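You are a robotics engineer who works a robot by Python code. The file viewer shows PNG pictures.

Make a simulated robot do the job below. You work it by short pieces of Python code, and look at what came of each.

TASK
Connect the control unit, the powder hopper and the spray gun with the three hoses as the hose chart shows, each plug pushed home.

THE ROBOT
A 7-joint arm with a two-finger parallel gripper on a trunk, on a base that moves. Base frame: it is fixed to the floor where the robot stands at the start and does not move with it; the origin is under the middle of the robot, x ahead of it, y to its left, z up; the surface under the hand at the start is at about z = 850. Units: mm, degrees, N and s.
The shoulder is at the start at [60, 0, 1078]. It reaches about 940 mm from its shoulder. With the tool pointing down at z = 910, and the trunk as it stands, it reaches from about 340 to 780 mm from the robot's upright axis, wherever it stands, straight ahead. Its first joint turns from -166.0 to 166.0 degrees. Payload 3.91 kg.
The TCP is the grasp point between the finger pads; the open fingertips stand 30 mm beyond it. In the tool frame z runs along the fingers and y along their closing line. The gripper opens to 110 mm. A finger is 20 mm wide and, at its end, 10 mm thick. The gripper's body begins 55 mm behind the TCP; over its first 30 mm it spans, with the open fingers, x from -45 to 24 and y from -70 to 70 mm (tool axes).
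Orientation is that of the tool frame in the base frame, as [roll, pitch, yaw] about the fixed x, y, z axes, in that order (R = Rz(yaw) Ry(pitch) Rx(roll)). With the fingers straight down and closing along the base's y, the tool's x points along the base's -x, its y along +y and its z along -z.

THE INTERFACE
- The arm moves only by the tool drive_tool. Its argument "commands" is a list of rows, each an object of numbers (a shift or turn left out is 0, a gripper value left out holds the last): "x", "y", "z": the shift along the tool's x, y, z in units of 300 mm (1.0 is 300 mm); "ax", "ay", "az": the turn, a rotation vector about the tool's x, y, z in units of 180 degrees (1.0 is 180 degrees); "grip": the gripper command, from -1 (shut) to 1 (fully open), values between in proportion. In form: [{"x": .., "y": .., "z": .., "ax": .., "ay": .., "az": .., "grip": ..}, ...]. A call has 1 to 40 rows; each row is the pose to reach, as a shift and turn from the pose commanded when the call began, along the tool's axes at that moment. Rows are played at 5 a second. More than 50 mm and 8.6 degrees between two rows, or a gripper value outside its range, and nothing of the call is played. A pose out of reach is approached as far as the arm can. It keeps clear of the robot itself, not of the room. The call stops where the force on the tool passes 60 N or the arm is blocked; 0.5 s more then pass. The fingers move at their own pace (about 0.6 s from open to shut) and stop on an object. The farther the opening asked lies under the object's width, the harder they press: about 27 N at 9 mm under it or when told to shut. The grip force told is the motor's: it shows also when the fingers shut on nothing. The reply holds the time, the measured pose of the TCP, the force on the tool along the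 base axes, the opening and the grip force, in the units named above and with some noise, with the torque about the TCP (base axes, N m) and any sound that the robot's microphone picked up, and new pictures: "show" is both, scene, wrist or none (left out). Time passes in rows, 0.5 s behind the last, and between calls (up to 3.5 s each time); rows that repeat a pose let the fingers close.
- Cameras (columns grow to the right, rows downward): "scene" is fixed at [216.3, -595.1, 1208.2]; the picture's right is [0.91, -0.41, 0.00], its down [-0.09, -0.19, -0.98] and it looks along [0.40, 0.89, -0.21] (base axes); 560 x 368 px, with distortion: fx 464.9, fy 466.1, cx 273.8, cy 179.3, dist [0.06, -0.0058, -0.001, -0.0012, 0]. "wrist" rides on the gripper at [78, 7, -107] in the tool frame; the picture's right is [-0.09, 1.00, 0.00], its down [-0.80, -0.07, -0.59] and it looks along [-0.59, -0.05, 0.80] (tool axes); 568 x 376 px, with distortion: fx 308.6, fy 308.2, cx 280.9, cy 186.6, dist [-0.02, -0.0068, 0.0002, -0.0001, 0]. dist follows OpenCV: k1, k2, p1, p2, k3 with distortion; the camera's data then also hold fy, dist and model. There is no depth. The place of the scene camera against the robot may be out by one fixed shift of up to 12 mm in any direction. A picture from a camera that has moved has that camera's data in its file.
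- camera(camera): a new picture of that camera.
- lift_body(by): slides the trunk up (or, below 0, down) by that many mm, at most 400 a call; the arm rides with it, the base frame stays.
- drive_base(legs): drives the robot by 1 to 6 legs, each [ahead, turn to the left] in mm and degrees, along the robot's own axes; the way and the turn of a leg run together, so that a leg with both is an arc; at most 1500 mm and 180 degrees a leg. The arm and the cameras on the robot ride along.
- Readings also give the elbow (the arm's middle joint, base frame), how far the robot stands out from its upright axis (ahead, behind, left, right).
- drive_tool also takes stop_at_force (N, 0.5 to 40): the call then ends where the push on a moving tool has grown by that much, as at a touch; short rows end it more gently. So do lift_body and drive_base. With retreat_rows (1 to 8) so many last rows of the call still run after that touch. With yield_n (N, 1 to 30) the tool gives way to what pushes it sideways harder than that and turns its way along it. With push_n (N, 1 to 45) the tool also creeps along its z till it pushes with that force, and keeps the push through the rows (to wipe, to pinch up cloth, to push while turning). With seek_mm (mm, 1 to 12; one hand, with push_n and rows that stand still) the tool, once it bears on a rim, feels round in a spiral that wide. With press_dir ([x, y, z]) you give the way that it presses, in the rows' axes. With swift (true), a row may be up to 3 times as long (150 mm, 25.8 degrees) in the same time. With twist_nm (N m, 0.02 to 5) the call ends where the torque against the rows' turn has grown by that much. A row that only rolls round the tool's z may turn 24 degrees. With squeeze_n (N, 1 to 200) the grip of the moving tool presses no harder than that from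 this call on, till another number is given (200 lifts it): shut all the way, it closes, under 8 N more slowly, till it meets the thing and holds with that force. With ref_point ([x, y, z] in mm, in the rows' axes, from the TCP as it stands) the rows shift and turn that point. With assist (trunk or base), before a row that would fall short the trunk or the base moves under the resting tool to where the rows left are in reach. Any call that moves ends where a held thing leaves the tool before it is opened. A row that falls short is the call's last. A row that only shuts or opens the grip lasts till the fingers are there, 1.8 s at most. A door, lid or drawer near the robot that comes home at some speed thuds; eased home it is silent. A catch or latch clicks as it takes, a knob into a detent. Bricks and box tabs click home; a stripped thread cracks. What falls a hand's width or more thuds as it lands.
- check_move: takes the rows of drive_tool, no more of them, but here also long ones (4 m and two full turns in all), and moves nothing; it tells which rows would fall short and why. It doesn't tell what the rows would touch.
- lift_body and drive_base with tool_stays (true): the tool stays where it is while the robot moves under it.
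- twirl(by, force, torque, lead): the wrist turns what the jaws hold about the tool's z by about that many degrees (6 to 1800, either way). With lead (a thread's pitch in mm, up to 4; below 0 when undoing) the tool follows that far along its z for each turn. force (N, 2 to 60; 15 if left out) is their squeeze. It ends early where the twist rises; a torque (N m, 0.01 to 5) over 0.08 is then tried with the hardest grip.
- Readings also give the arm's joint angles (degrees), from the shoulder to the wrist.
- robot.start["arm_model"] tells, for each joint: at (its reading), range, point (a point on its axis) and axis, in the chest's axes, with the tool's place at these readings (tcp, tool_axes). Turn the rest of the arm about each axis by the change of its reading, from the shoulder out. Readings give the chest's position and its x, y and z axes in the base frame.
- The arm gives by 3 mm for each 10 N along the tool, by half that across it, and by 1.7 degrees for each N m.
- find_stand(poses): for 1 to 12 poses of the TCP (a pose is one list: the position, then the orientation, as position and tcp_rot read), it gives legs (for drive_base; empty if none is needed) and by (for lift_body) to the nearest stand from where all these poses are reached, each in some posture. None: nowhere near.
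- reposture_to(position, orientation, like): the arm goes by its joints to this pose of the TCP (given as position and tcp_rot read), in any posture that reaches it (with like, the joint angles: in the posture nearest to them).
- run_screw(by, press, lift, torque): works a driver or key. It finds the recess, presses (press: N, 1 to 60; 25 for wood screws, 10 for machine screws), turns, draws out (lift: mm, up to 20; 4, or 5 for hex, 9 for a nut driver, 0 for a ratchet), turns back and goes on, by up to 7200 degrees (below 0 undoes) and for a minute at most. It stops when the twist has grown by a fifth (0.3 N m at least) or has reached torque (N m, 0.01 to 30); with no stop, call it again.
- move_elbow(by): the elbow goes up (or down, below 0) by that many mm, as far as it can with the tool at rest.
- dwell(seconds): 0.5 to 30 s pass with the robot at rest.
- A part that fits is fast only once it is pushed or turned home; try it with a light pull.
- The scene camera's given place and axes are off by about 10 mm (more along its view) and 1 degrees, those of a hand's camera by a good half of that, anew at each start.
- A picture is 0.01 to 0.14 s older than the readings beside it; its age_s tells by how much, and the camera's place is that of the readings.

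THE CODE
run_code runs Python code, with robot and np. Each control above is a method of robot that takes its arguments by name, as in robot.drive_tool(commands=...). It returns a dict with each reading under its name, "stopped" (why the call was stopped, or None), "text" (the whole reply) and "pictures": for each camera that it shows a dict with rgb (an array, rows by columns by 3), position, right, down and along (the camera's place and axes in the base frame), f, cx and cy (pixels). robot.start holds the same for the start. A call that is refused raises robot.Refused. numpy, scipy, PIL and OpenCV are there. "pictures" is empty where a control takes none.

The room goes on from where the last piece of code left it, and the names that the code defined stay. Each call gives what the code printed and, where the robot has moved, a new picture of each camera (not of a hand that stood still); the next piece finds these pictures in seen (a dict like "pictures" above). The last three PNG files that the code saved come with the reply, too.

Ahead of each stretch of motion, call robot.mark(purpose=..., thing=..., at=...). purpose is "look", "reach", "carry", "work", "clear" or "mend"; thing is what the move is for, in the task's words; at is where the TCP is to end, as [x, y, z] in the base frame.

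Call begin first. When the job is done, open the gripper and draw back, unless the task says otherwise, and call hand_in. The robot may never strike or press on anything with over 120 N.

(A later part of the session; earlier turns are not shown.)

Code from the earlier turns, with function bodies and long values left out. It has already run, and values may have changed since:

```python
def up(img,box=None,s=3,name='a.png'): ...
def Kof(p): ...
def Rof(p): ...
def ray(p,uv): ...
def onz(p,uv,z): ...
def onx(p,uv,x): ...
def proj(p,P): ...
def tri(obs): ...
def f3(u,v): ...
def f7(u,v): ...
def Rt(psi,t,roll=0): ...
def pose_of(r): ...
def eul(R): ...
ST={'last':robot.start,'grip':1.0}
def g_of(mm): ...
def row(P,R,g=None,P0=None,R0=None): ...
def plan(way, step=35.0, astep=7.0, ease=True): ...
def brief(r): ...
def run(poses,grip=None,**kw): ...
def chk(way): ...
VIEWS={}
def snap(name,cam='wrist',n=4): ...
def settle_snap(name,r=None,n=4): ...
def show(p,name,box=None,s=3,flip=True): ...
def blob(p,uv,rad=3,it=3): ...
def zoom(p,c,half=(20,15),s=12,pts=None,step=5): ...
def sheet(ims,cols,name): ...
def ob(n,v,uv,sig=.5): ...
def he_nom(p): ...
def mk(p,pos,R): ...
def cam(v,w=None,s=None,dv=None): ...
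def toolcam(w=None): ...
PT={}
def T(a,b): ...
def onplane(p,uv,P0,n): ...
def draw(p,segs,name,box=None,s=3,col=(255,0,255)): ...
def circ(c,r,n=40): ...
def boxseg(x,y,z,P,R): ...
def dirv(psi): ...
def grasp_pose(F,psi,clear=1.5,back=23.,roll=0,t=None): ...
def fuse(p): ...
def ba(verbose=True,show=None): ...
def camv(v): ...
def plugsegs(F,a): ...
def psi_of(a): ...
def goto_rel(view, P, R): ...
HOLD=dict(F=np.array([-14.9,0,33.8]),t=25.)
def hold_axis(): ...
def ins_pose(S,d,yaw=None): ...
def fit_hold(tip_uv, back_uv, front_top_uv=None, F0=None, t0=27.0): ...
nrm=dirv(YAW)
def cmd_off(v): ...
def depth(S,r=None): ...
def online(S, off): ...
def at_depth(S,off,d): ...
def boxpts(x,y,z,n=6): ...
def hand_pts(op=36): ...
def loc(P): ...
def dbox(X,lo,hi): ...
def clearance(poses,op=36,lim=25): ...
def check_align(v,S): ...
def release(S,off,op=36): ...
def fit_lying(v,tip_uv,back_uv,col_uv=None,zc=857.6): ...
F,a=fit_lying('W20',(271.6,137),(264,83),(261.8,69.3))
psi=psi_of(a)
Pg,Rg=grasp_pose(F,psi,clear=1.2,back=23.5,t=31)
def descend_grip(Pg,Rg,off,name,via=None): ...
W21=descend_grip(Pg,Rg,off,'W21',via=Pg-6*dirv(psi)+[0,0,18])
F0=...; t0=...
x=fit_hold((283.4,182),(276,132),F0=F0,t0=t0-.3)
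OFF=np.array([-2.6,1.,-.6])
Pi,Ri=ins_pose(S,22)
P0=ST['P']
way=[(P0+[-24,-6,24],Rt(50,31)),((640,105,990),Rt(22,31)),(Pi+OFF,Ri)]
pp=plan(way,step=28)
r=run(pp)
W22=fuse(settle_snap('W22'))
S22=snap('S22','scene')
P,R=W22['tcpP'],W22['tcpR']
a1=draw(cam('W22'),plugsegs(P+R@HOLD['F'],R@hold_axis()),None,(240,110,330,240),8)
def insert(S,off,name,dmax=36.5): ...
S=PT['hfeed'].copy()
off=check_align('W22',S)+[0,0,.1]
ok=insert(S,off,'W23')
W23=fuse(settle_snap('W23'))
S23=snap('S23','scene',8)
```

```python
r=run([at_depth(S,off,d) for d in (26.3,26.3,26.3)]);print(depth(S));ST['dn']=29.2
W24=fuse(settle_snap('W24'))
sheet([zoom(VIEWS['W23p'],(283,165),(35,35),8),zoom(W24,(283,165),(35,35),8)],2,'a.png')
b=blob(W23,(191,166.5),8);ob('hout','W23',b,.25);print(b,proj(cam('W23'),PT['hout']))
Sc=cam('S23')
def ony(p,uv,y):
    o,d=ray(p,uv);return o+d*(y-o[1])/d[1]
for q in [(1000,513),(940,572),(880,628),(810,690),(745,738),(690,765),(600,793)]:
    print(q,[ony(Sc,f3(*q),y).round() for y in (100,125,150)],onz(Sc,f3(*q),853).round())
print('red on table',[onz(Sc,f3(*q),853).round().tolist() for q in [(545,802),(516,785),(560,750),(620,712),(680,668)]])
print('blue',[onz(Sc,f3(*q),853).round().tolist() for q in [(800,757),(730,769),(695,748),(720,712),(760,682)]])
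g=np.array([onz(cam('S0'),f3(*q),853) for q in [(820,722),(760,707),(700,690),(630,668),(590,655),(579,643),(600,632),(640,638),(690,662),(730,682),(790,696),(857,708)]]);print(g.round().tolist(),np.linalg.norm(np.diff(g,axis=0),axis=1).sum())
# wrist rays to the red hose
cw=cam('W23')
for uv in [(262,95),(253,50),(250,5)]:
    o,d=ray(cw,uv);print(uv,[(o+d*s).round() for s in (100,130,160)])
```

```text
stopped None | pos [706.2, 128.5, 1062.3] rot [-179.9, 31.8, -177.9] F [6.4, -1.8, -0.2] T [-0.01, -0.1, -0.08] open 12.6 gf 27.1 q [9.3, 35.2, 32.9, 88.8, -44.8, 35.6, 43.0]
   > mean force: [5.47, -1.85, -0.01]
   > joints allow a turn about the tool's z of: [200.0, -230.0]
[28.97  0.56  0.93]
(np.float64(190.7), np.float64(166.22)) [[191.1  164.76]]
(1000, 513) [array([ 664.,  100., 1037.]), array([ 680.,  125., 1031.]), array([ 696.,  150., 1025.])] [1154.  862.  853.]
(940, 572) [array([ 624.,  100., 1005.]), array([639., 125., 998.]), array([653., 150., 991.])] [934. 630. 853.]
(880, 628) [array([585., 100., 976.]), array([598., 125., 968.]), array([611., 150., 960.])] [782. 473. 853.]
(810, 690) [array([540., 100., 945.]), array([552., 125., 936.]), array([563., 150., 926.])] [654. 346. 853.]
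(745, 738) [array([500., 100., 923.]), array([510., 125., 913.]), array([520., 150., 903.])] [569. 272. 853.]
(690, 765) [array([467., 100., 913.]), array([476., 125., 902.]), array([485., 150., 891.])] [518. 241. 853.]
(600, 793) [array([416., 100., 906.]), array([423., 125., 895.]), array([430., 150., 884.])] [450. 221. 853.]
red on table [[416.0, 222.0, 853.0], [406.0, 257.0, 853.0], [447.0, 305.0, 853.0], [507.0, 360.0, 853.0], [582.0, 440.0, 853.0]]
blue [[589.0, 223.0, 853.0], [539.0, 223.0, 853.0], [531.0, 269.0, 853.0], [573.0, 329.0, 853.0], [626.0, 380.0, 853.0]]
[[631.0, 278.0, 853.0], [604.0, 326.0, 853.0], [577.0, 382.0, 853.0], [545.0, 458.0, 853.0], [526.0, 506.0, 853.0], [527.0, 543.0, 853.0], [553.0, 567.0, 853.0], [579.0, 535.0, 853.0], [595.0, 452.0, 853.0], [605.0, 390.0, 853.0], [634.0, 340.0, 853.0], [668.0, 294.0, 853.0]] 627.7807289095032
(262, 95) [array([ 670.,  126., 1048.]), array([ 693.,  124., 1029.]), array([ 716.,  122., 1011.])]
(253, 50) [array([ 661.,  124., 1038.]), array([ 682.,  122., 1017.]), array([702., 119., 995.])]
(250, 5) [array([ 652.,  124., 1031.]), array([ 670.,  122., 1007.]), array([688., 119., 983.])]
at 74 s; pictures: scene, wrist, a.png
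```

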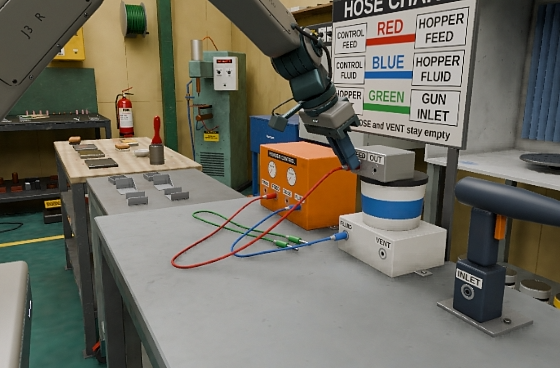

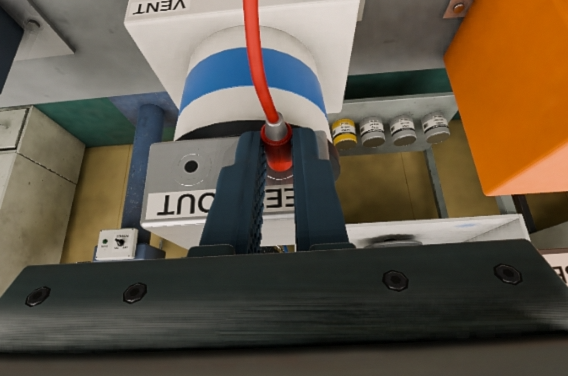

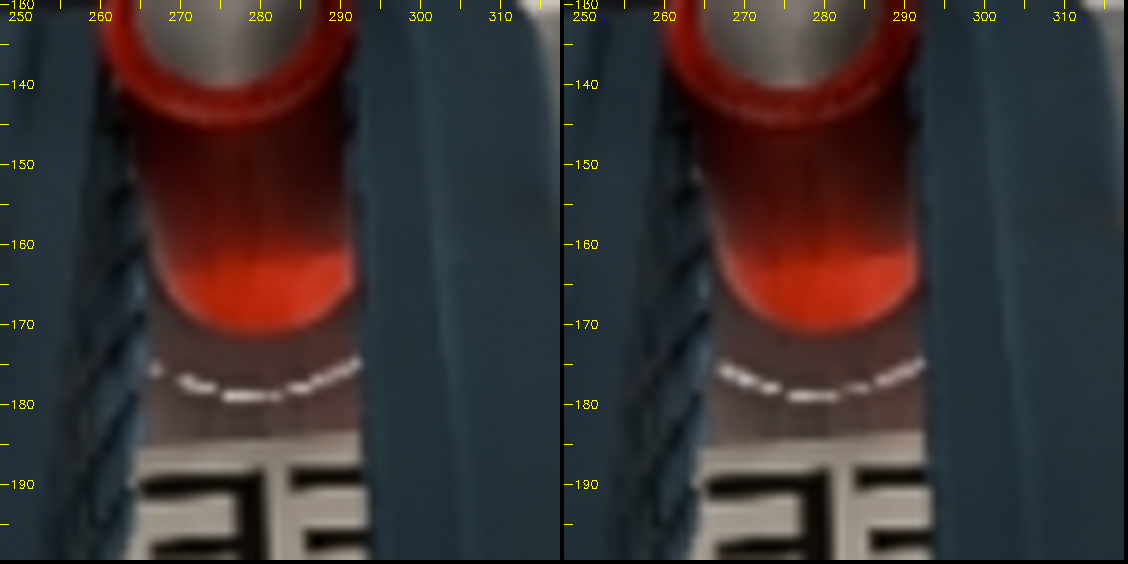

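```python
def dens(pts,n=8):
    pts=np.array(pts,float);return np.concatenate([np.linspace(pts[i],pts[i+1],n) for i in range(len(pts)-1)])
HOSES={'redarch':dens([(737,128,1036),(699,127,1036),(680,123,1031),(639,125,998),(598,130,966),(560,142,930),(525,160,899),(500,185,875),(450,205,858),(410,230,853)]),
 'blueC':dens([(729,344,900),(691,343,900),(650,335,888),(600,325,868),(560,305,856)]),'blueH':dens([(736,160,888),(698,159,888),(650,165,880),(590,185,862),(539,223,853)]),
 'redC':dens([(724,464,900),(686,462,900),(640,450,885),(582,420,860)])}
from scipy.spatial import cKDTree
def hoseclear(poses,op=36,lim=30,plug=False):
    H=hand_pts(op);out={}
    if plug: H['plug']=np.array([HOLD['F']+s*hold_axis() for s in range(-38,31,4)])
    for i,(P,R) in enumerate(poses):
        for k,pts in H.items():
            tr=cKDTree(P+pts@R.T)
            for o,h in HOSES.items():
                m=tr.query(h)[0].min()
                if m<lim and m<out.get((k,o),(1e9,))[0]: out[(k,o)]=(round(float(m),1),i)
    return out
a=PT['g1t']-PT['g1c'];psi=psi_of(a);F=PT['g1t']-30*dirv(psi);Pg,Rg=grasp_pose(F,psi,clear=1.2,back=23.5);print(psi,F,Pg)
OFF=np.array([-2.6,1.2,-.8]);P0=ST['P']
way=[(P0+[-25,0,42],ST['R']),((640,230,1065),Rt(-38,29)),(Pg+OFF+[0,0,55],Rg)]
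pp=plan(way,step=35);pw=[(p-OFF,R) for p,R in pp]+[(Pg,Rg)];print(len(pp),clearance(pw,32),hoseclear(pw,32));chk(pp+[(Pg+OFF,Rg)])
```

```text
-68.406075518176 [638.22 228.2  856.97] [627.84 254.43 882.87]
14 {('fing', 'head'): (15.5, 0), ('fing', 'table'): (1.2, 14)} {('fing', 'redarch'): (15.4, 0)}
every row is in reach
at 74 s; pictures: scene, wrist
```

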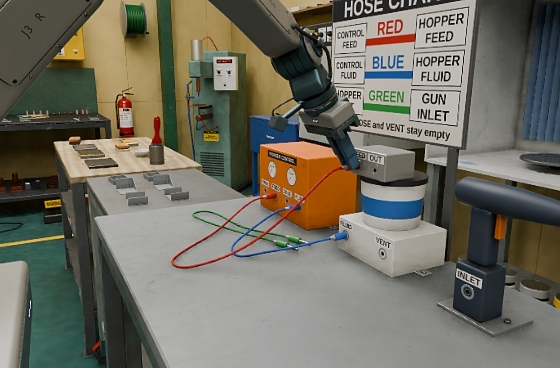

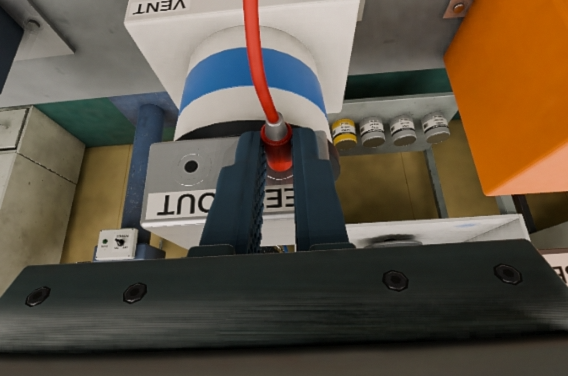

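```python
robot.mark(purpose='clear',thing='red hose plug in hopper FEED',at=(P0+[-25,0,42]).tolist())
release(S,off,32)
robot.mark(purpose='reach',thing='green hose plug',at=Pg.tolist())
r=run(plan(way,step=35));print(r['elbow'])
W25=fuse(settle_snap('W25'));W25['cmdP']=ST['P'].copy();S25=snap('S25','scene')
print(W25['tcpP'],ST['P'])
sheet([zoom(W25,(278,72),(45,65),8),zoom(W25,(355,72),(45,65),8)],2,'a.png');show(W25,'b.png')
```

```text
stopped None | pos [705.7, 131.1, 1062.8] rot [179.9, 31.3, -178.0] F [-0.6, -0.7, -0.5] T [0.0, -0.01, -0.01] open 31.8 gf 0.1 q [9.3, 35.6, 33.2, 88.3, -44.3, 36.2, 42.5]
   > joints allow a turn about the tool's z of: [200.0, -230.0]
stopped None | pos [627.0, 255.2, 939.3] rot [-179.9, 27.1, 111.4] F [-0.4, -0.6, 0.5] T [0.02, 0.0, -0.03] open 31.8 gf 0.1 q [-24.0, 52.7, 15.4, 71.8, -41.6, 69.7, 122.4]
   > joints allow a turn about the tool's z of: [100.0, -300.0]
[349.5, 143.1, 1279.3]
[628.2  254.76 938.94] [625.24 255.63 937.07]
at 78 s; pictures: scene, wrist, a.png, b.png
```

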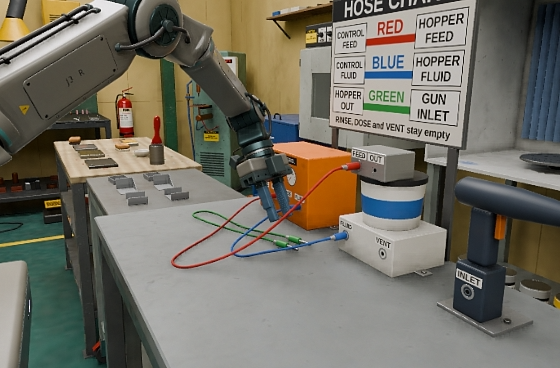

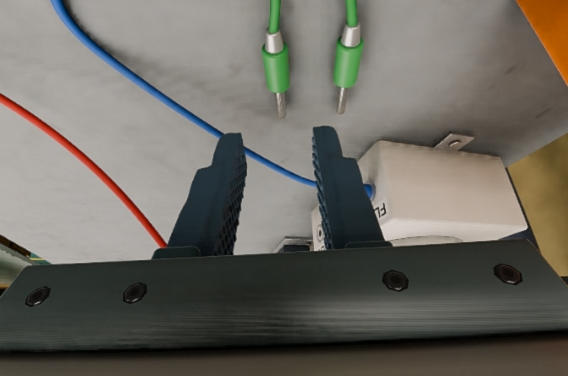

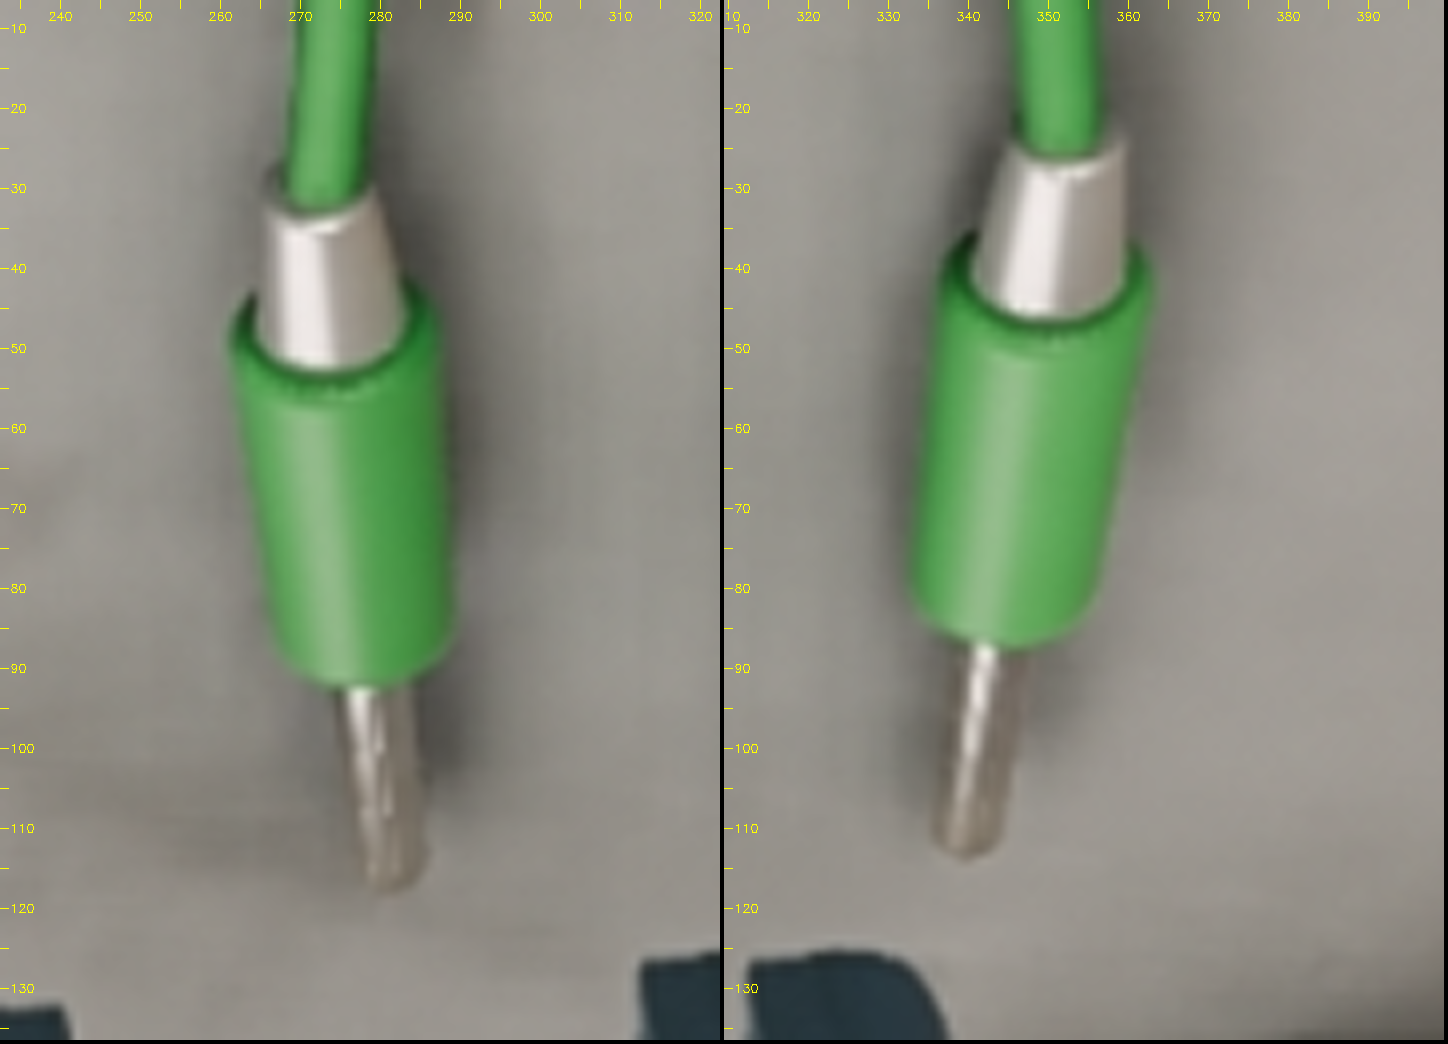

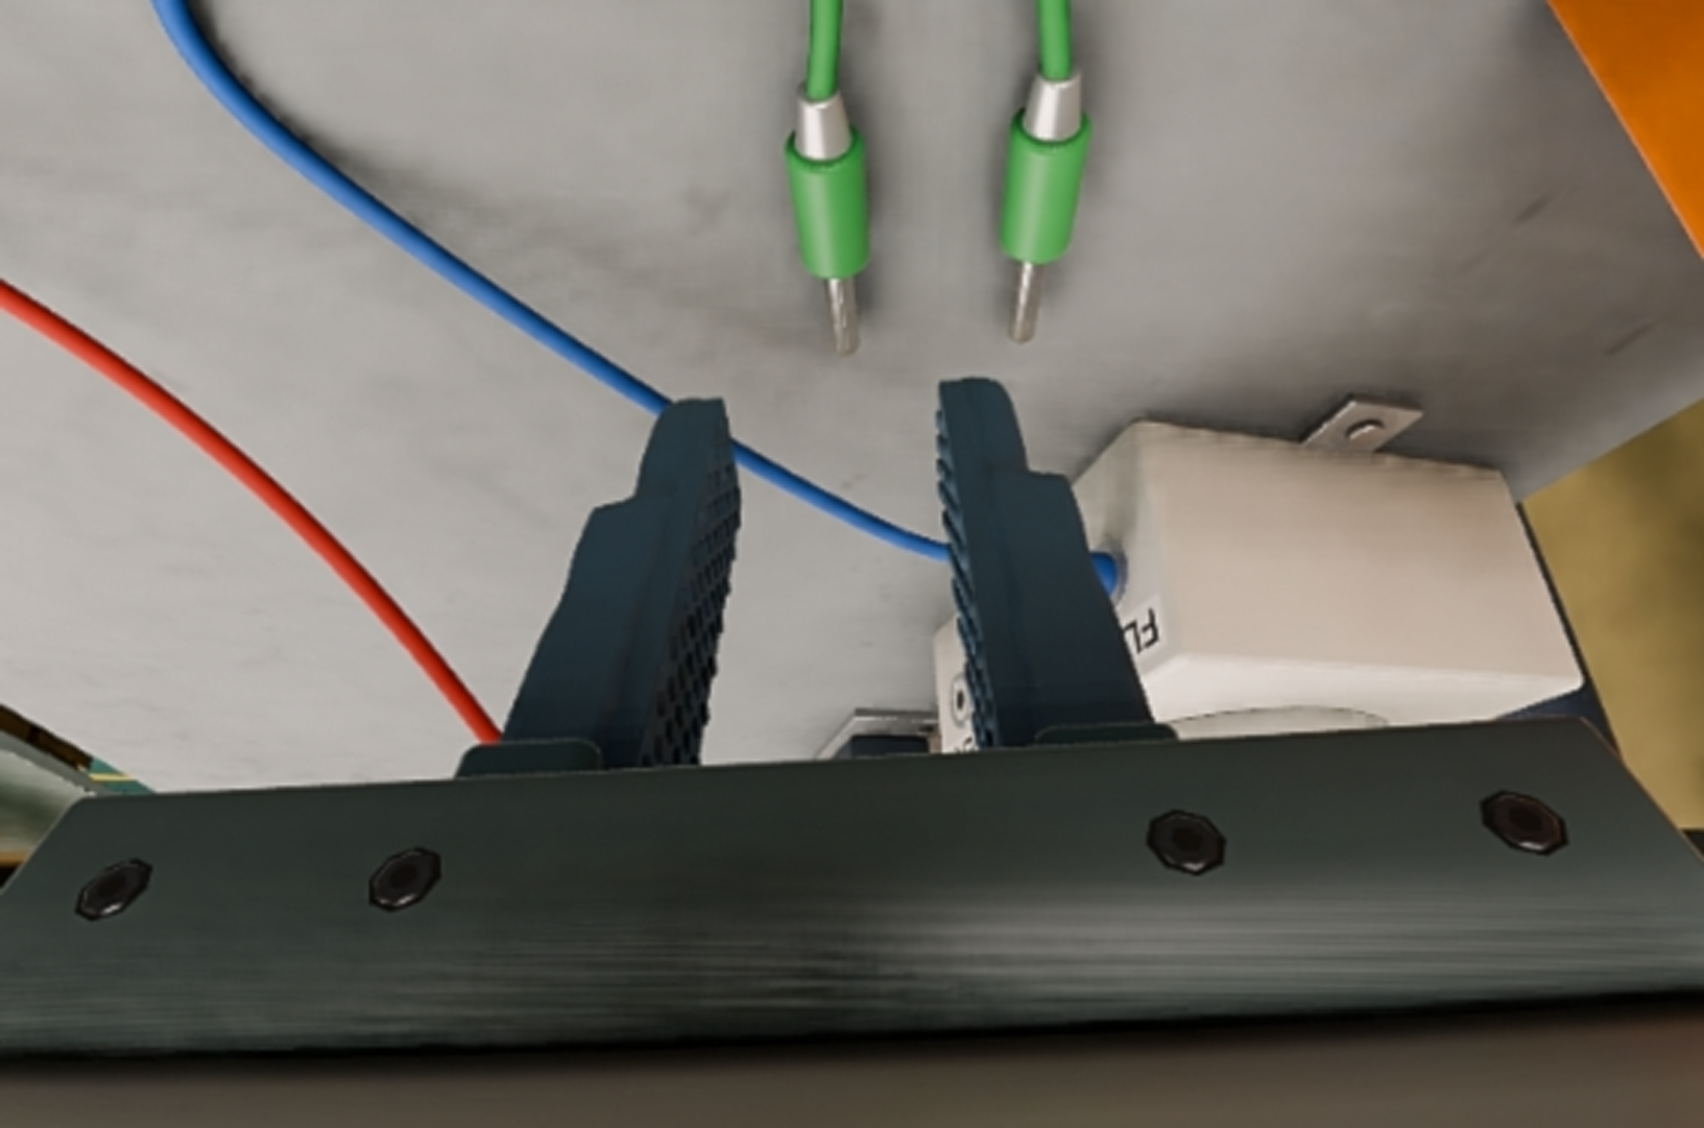

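```python
ob('g1t','W25',(281.7,115.2),.8);ob('g1c','W25',(272.4,29.3),.9);ob('g2t','W25',(340,111),.8);ob('g2c','W25',(352.3,23.3),.9)
ba(False,show=['g1t','g1c','W25','hout','hfeed','inlet'])
F,a=fit_lying('W25',(281.7,115.2),(274.3,47),(272.4,29.3))
psi=psi_of(a);Pg,Rg=grasp_pose(F,psi,clear=1.2,back=23.5)
off=cmd_off('W25');print(off,Pg);off[2]=max(off[2],-1.3)
W26=descend_grip(Pg,Rg,off,'W26')
if W26 is not None:
    P,R=W26['tcpP'],W26['tcpR'];F0=R.T@(F-P);a0=R.T@a;t0=np.degrees(np.arctan2(a0[2],-a0[0]));print(F0,t0)
    sheet([zoom(W26,(278,160),(35,50),11)],1,'a.png')
# red arch from two views
Sc=cam('S25');cw=camv('W25')
cur=dens([(*f3(*q),0) for q in [(1000,513),(940,572),(880,628),(810,690),(745,738),(690,765),(600,793),(545,802)]],40)[:,:2]
for uv in [f3(0,290),f3(150,385),f3(300,510),f3(485,730)]:
    best=min((tri([(cw,uv),(Sc,tuple(c))]) for c in cur),key=lambda z:np.abs(z[1]).sum());print(best)
```

```text
cost 29.9 w [-4.18  1.79  6.7   0.26 -0.41 -0.09] [0.37 0.3  0.53 0.09 0.11 0.08] s [ 6.62  9.34 -5.64 -0.64  0.19 -0.91] f [ 9.53  0.99 29.73]
hfeed [ 737.65  128.45 1035.93] [0.89 0.41 0.63]
hout [ 739.67   80.5  1035.72] [0.81 0.46 0.65]
inlet [ 747.94 -135.21  894.57] [0.93 0.72 0.95]
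g1t [649.32 200.41 856.96] [0.6  0.6  0.71]
g1c [624.71 263.6  858.06] [0.52 0.46 0.67]
W25 {'g1t': [0.4, 0.2], 'g1c': [-0.5, 0.1], 'g2t': [0.1, -0.1], 'g2c': [-0.5, -0.1]} [-0.42 -0.27  0.05 -0.02  0.03 -0.01]
lying [638.56 227.91 857.25 -69.15  -1.47] cost 0.94
[-2.54  1.15 -1.92] [628.52 254.27 882.87]
stopped None | pos [627.8, 255.0, 881.6] rot [-179.8, 27.1, 111.0] F [-0.2, -0.7, -0.1] T [-0.04, 0.01, 0.03] open 31.8 gf 0.0 q [-25.1, 57.7, 13.4, 71.7, -42.4, 65.3, 125.2]
   > joints allow a turn about the tool's z of: [100.0, -310.0]
stopped None | pos [629.4, 255.0, 882.5] rot [-179.8, 27.1, 111.0] F [0.8, 0.3, 0.6] T [0.01, 0.0, 0.0] open 12.8 gf 26.7 q [-25.1, 57.7, 13.5, 71.7, -42.4, 65.4, 125.1]
   > mean force: [0.2, 0.07, -0.12]
   > joints allow a turn about the tool's z of: [100.0, -310.0]
[629.93 254.25 882.93]
[-12.92  -1.28  35.48] 28.604746652769258
(array([485.88, 194.09, 870.6 ]), [array([-0.2, -0. ]), array([0., 0.])])
(array([510.69, 184.28, 881.01]), [array([-0.1, -0. ]), array([0., 0.])])
(array([538.55, 171.84, 898.6 ]), [array([-0.4, -0.1]), array([ 0.1, -0. ])])
(array([579.23, 150.54, 937.1 ]), [array([0.4, 0.3]), array([-0.1,  0.1])])
at 82 s; pictures: scene, wrist, a.png
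```

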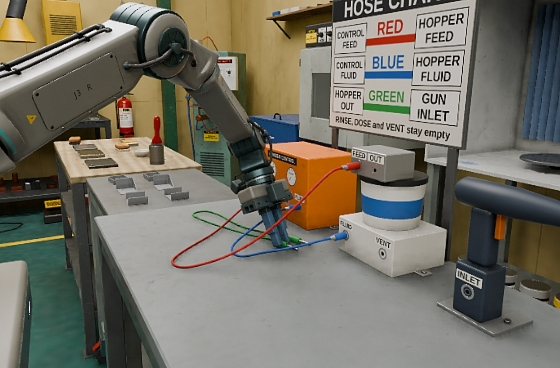

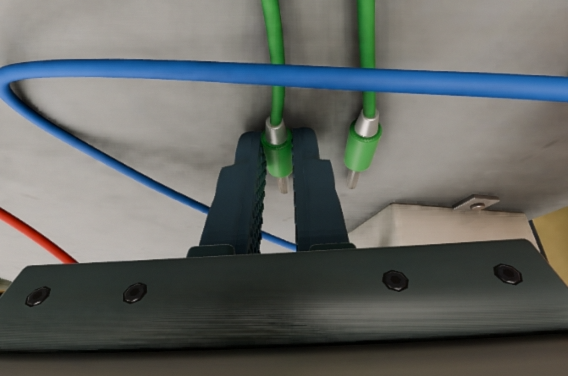

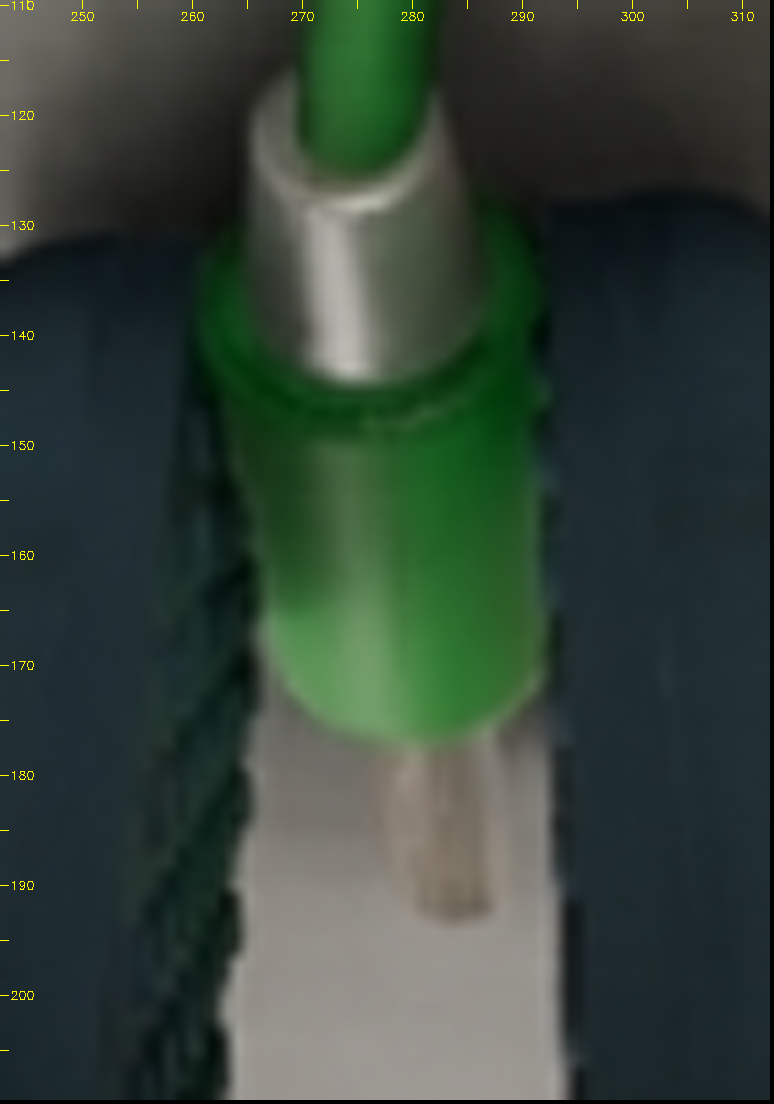

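```python
HOSES['redarch']=dens([(737,128,1036),(699,127,1036),(680,123,1031),(640,127,998),(610,138,967),(579,150,937),(539,172,899),(511,184,881),(486,194,871),(450,205,858),(410,230,853)])
F0[1]=0
x=fit_hold((283.6,190),(276.1,135.8),F0=F0,t0=t0-1);HOLD.update(F=x[:3]+np.array([0,30*np.radians(x[4]),0]),t=x[3])
S=PT['inlet'].copy();OFF=np.array([-2.6,1.2,-1.])
Pi,Ri=ins_pose(S,24);P0=ST['P']
way=[(P0+[-18,-4,55],Rt(-72,27)),((540,170,985),Rt(-80,27)),((555,-10,975),Rt(-62,27)),((605,-115,940),Rt(-22,27)),(Pi+OFF,Ri)]
pp=plan(way,step=33);pw=[(p-OFF,R) for p,R in pp]+[ins_pose(S,-30)];print(len(pp),clearance(pw,13),hoseclear(pw,13,plug=True));chk(pp+[(ins_pose(S,-37)[0]+OFF,Ri)])
```

```text
hold [-14.34  -0.23  35.21  28.03  -0.78] cost 0.8952635891828626
23 {('fing', 'table'): (11.7, 0), ('fing', 'gun'): (5.9, 23), ('box', 'gun'): (15.0, 23), ('box', 'barrel'): (23.1, 23)} {('plug', 'redarch'): (11.9, 4), ('fing', 'redarch'): (26.8, 6)}
every row is in reach
at 82 s; pictures: scene, wrist
```

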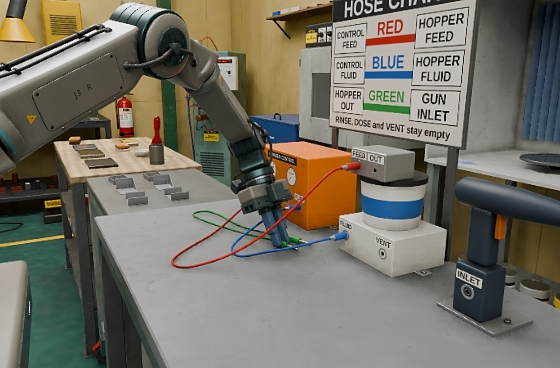

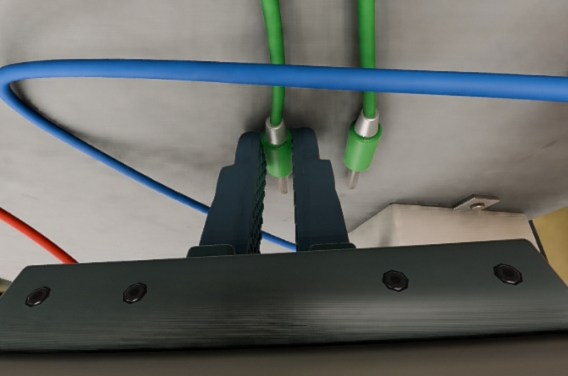

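```python
way=[(P0+[-40,-12,58],Rt(-78,27)),((525,175,980),Rt(-85,27)),((545,-10,972),Rt(-64,27)),((600,-115,940),Rt(-22,27)),(Pi+OFF,Ri)]
pp=plan(way,step=30);pw=[(p-OFF,R) for p,R in pp]+[ins_pose(S,-30)];hc=hoseclear(pw,13,plug=True);print(len(pp),clearance(pw,13),hc)
assert min([v[0] for v in hc.values()]+[99])>18
robot.mark(purpose='carry',thing='green hose plug to gun INLET',at=ins_pose(S,0)[0].tolist())
r=run(pp);print(r['elbow'])
W27=fuse(settle_snap('W27'));W27['cmdP']=ST['P'].copy();S27=snap('S27','scene')
print(W27['tcpP'],ST['P'])
P,R=W27['tcpP'],W27['tcpR']
a1=draw(cam('W27'),plugsegs(P+R@HOLD['F'],R@hold_axis()),None,(240,110,330,240),8)
sheet([a1,zoom(W27,(285,175),(45,65),8)],2,'b.png');show(S27,'a.png')
print(proj(cam('W27'),[S,PT['vent']]))
```

```text
24 {('fing', 'table'): (9.8, 0), ('fing', 'gun'): (5.9, 24), ('box', 'gun'): (15.0, 24), ('box', 'barrel'): (23.1, 24)} {('plug', 'blueH'): (25.5, 1), ('plug', 'redarch'): (14.7, 4)}
Traceback (most recent call last):
  File "code44", line 4, in <module>
    assert min([v[0] for v in hc.values()]+[99])>18
           ^^^^^^^^^^^^^^^^^^^^^^^^^^^^^^^^^^^^^^^^
AssertionError
at 82 s; pictures: none, as the robot has not moved
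```

```python
way=[(P0+[-42,-6,72],Rt(-78,27)),((522,180,988),Rt(-85,27)),((545,-10,975),Rt(-64,27)),((600,-115,940),Rt(-22,27)),(Pi+OFF,Ri)]
pp=plan(way,step=30);pw=[(p-OFF,R) for p,R in plan(way,step=10)]+[ins_pose(S,-30)];hc=hoseclear(pw,13,plug=True);print(len(pp),clearance(pw,13),hc)
assert min([v[0] for v in hc.values()]+[99])>18
robot.mark(purpose='carry',thing='green hose plug to gun INLET',at=ins_pose(S,0)[0].tolist())
r=run(pp);print(r['elbow'])
W27=fuse(settle_snap('W27'));W27['cmdP']=ST['P'].copy();S27=snap('S27','scene')
print(W27['tcpP'],ST['P'])
P,R=W27['tcpP'],W27['tcpR']
a1=draw(cam('W27'),plugsegs(P+R@HOLD['F'],R@hold_axis()),None,(240,110,330,240),8)
sheet([a1,zoom(W27,(285,175),(45,65),8)],2,'b.png');show(S27,'a.png')
print(proj(cam('W27'),[S,PT['vent']]))
```

```text
25 {('fing', 'table'): (4.1, 0), ('fing', 'gun'): (5.9, 60), ('box', 'gun'): (15.0, 60), ('box', 'barrel'): (23.1, 60)} {('plug', 'blueH'): (28.1, 2), ('plug', 'redarch'): (26.4, 12)}
stopped None | pos [663.5, -138.3, 919.7] rot [-179.8, 28.1, -178.0] F [-0.5, 0.8, 0.4] T [-0.05, 0.02, 0.01] open 12.8 gf 27.3 q [43.1, 46.8, 38.9, 100.2, -55.9, 20.5, 27.1]
   > joints allow a turn about the tool's z of: [250.0, -210.0]
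[295.1, -185.8, 1319.4]
[ 664.59 -138.57  919.2 ] [ 662.16 -136.5   917.91]
[[287.91 203.78]
 [561.34 177.08]]
at 87 s; pictures: scene, wrist, b.png, a.png
```

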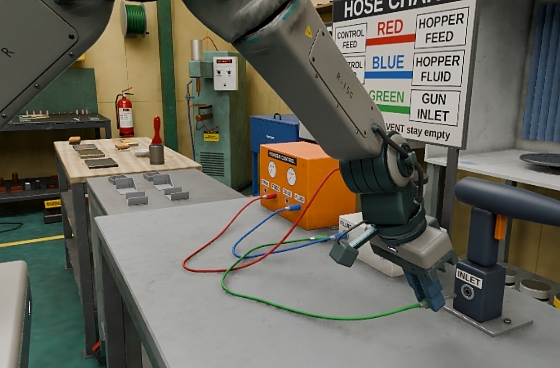

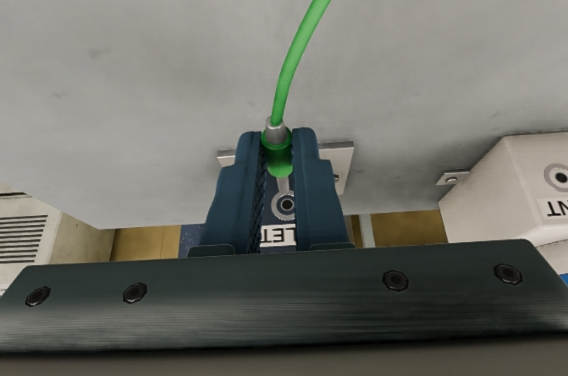

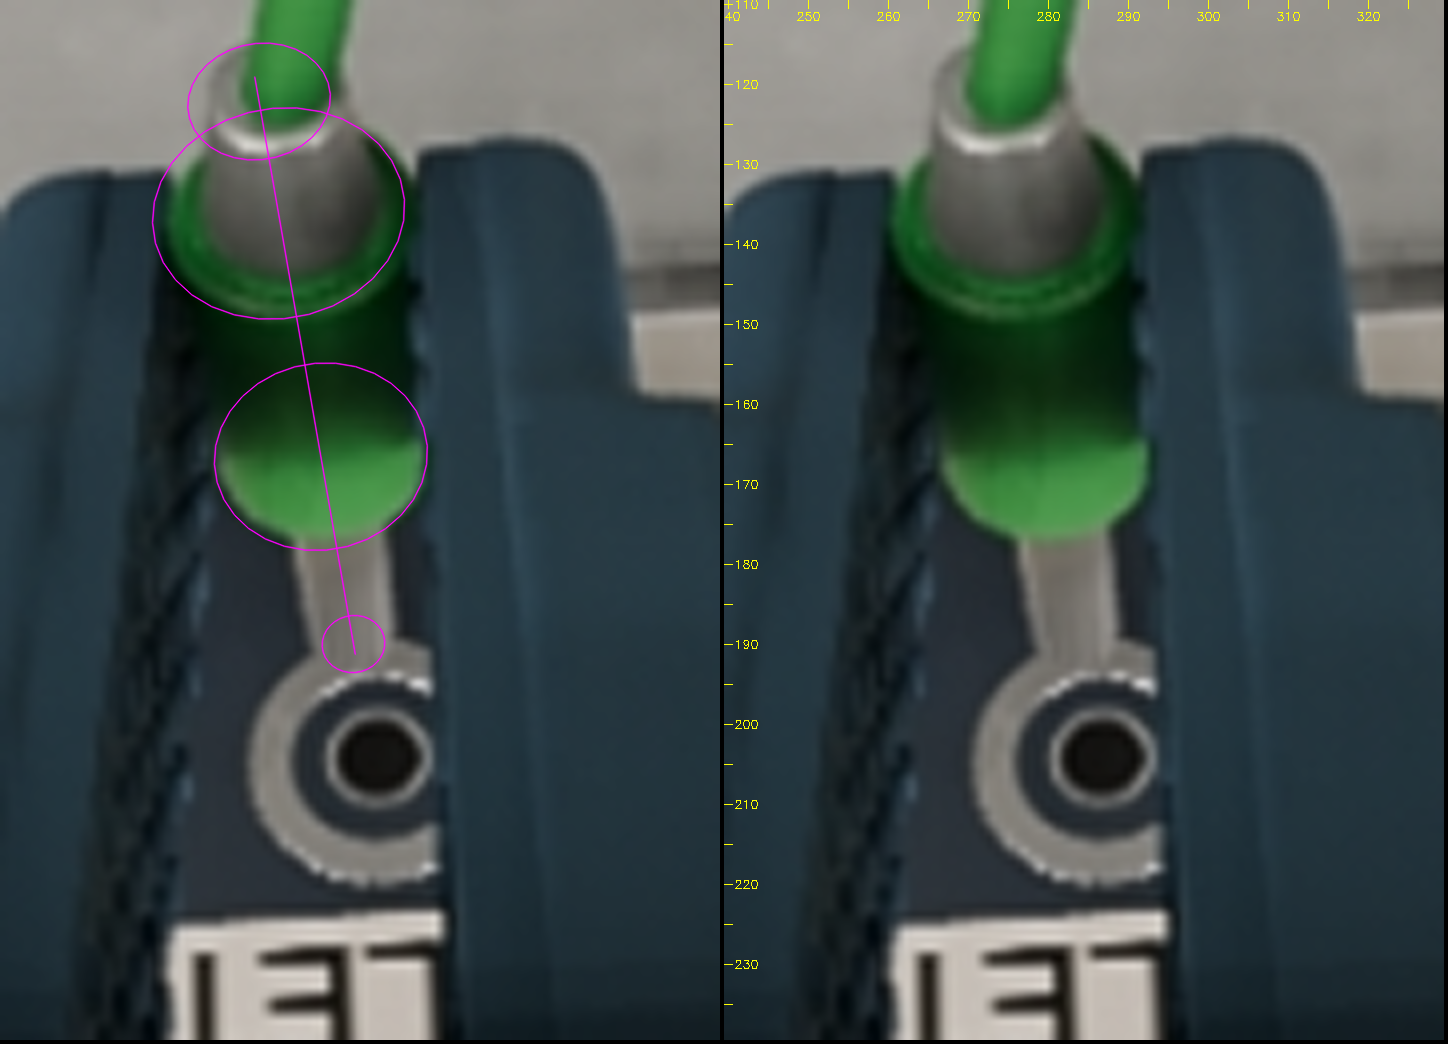

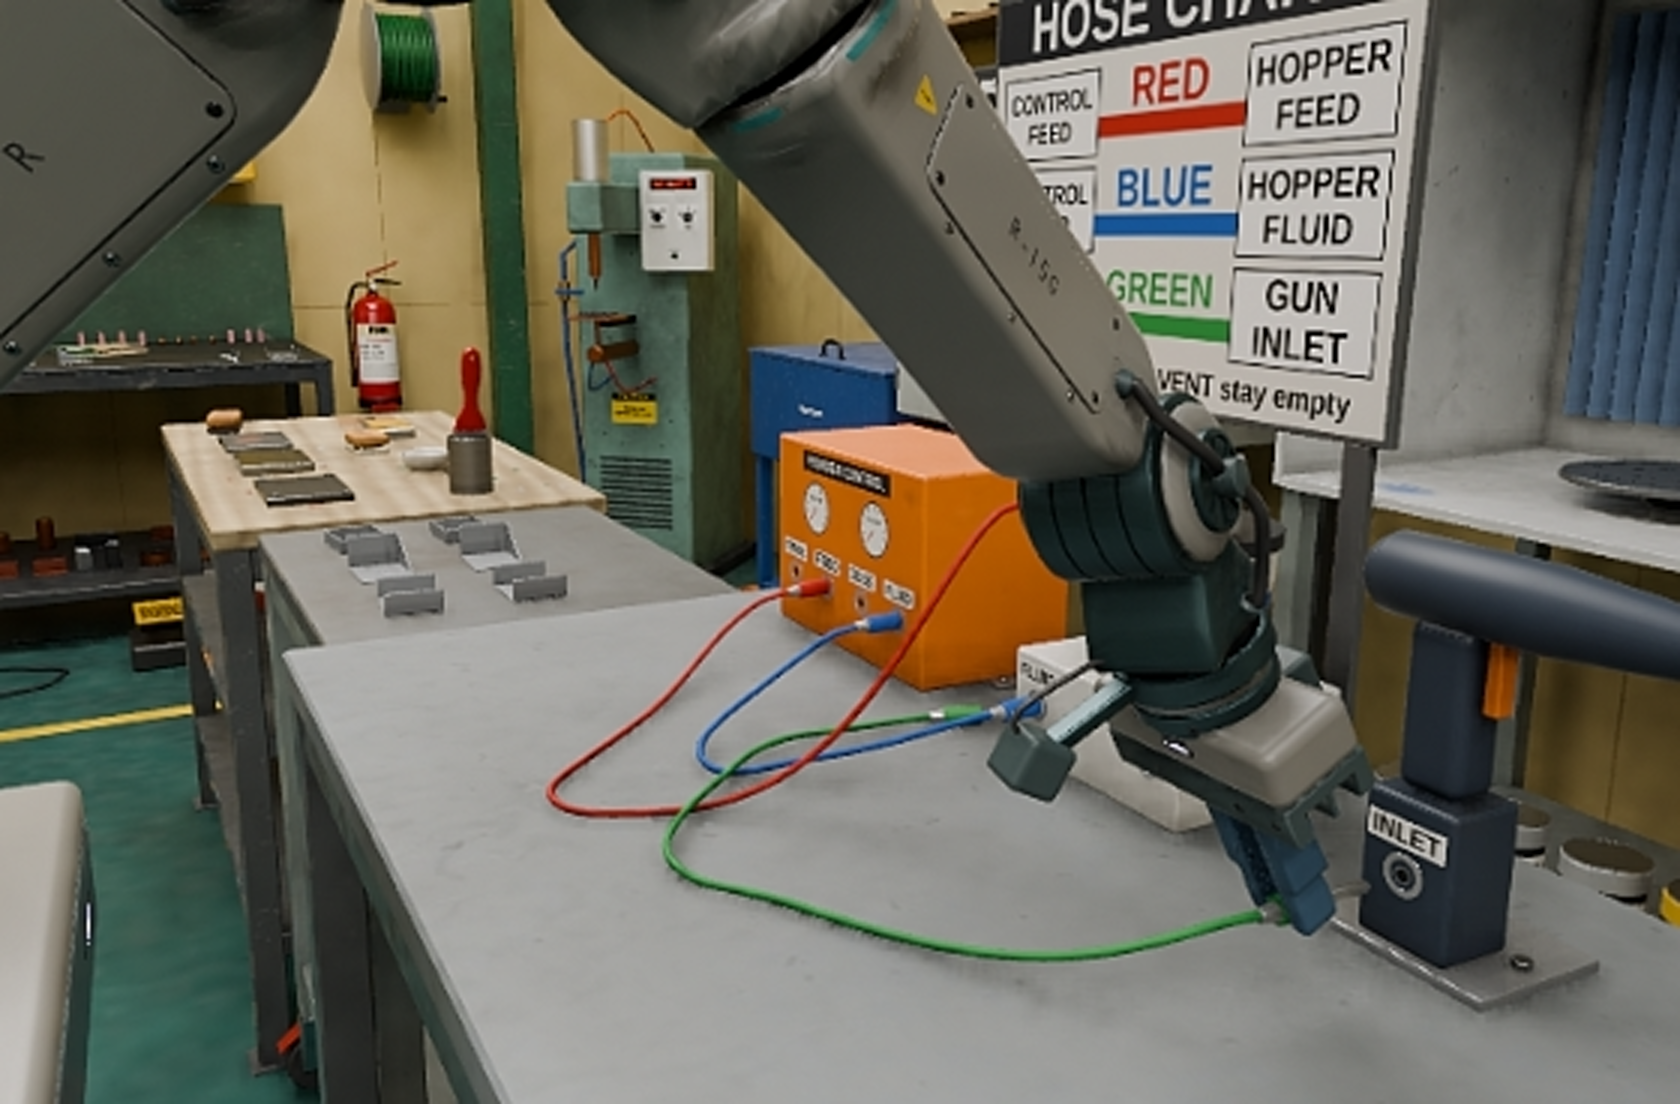

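```python
HOLD['F'][1]-=0.15
for n,uv,rad in [('inlet',(286.8,204),6),('vent',(561,177),7)]:
    b=blob(W27,uv,rad);ob(n,'W27',b,.25 if n=='inlet' else .8);print(n,b)
ba(False,show=['inlet','vent','W27'])
def insert(S,off,name,dmax=36.5,pull=3.2):
    d0=float((ST['P']-off+ST['R']@(HOLD['F']+30*hold_axis())-S)@nrm)
    ds=[d for d in (-20,-15,-10,-6,-3,0,3,6,9,12) if d>d0+2]
    r=run([at_depth(S,off,d) for d in ds],stop_at_force=7)
    print('tip rel socket',depth(S))
    if r['stopped'] is not None:
        online(S,off);return False
    r=run([at_depth(S,off,d) for d in (15,18,21,24,27,30,32.5,34.5,dmax)],stop_at_force=24)
    print('tip rel socket',depth(S))
    if r['stopped'] is not None:
        online(S,off);return False
    VIEWS[name+'p']=fuse(settle_snap(name+'p'))
    if 'snap' not in r['text']: return False
    f=-np.dot(r['ft_force'],nrm);dn=dmax-f/2.05;print('push',f,'neutral',dn);ST['dn']=dn
    r=run([at_depth(S,off,d) for d in ((dmax+dn)/2,dn,dn-pull,dn-pull,dn-pull)])
    print('tip rel socket',depth(S))
    return True
S=PT['inlet'].copy();off=check_align('W27',S)+[0,0,.1];print(off,cmd_off('W27'))
robot.mark(purpose='work',thing='green hose plug into gun INLET',at=ins_pose(S,-30)[0].tolist())
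ok=insert(S,off,'W28',pull=2.6);print(ok)
W28=fuse(settle_snap('W28'));S28=snap('S28','scene',8)
sheet([zoom(W28,(283,165),(45,50),8),zoom(S28,(320,238),(35,25),12)],2,'a.png');show(S28,'b.png')
```

```text
inlet (np.float64(286.72), np.float64(204.17))
vent (np.float64(561.08), np.float64(177.36))
cost 30.3 w [-4.17  1.86  6.67  0.29 -0.41 -0.09] [0.36 0.28 0.51 0.09 0.11 0.08] s [ 6.6   8.81 -5.6  -0.64  0.19 -0.9 ] f [ 9.54  1.   29.72]
vent [740.62  48.47 888.03] [0.45 0.39 0.57]
inlet [ 747.95 -135.67  894.66] [0.92 0.51 0.78]
W27 {'vent': [-0.2, 0.0], 'inlet': [0.0, -0.0]} [ 0.09  0.28 -0.14  0.    0.01  0.02]
socket - tip (along, left, up) [24.06  0.47 -0.18]
[-2.57  1.98 -1.18] [-2.51  1.8  -1.16]
stopped None | pos [699.7, -136.6, 920.2] rot [179.9, 27.9, -178.0] F [-3.0, -2.6, -1.1] T [-0.07, 0.13, -0.14] open 12.8 gf 27.0 q [41.3, 51.4, 40.8, 92.0, -53.7, 25.4, 23.2]
   > joints allow a turn about the tool's z of: [240.0, -200.0]
tip rel socket [10.9   0.03  1.06]
stopped None | pos [717.8, -135.2, 919.6] rot [179.9, 27.4, -178.0] F [-16.0, -1.2, 0.6] T [-0.03, 0.28, -0.03] open 12.8 gf 27.0 q [39.9, 54.2, 41.6, 86.7, -52.3, 28.8, 20.6]
   > joints allow a turn about the tool's z of: [230.0, -200.0]
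   > heard: snap
tip rel socket [28.82  0.75 -0.06]
push 16.033755497391816 neutral 28.67865585493082
stopped None | pos [717.7, -136.8, 918.6] rot [180.0, 28.3, -178.1] F [7.8, -3.7, -1.8] T [-0.12, -0.05, -0.13] open 12.8 gf 26.9 q [39.9, 53.2, 40.7, 88.3, -52.9, 26.6, 21.9]
   > mean force: [7.63, -3.28, -1.75]
   > joints allow a turn about the tool's z of: [240.0, -200.0]
tip rel socket [29.05 -1.04 -0.13]
True
at 93 s; pictures: scene, wrist, a.png, b.png
```

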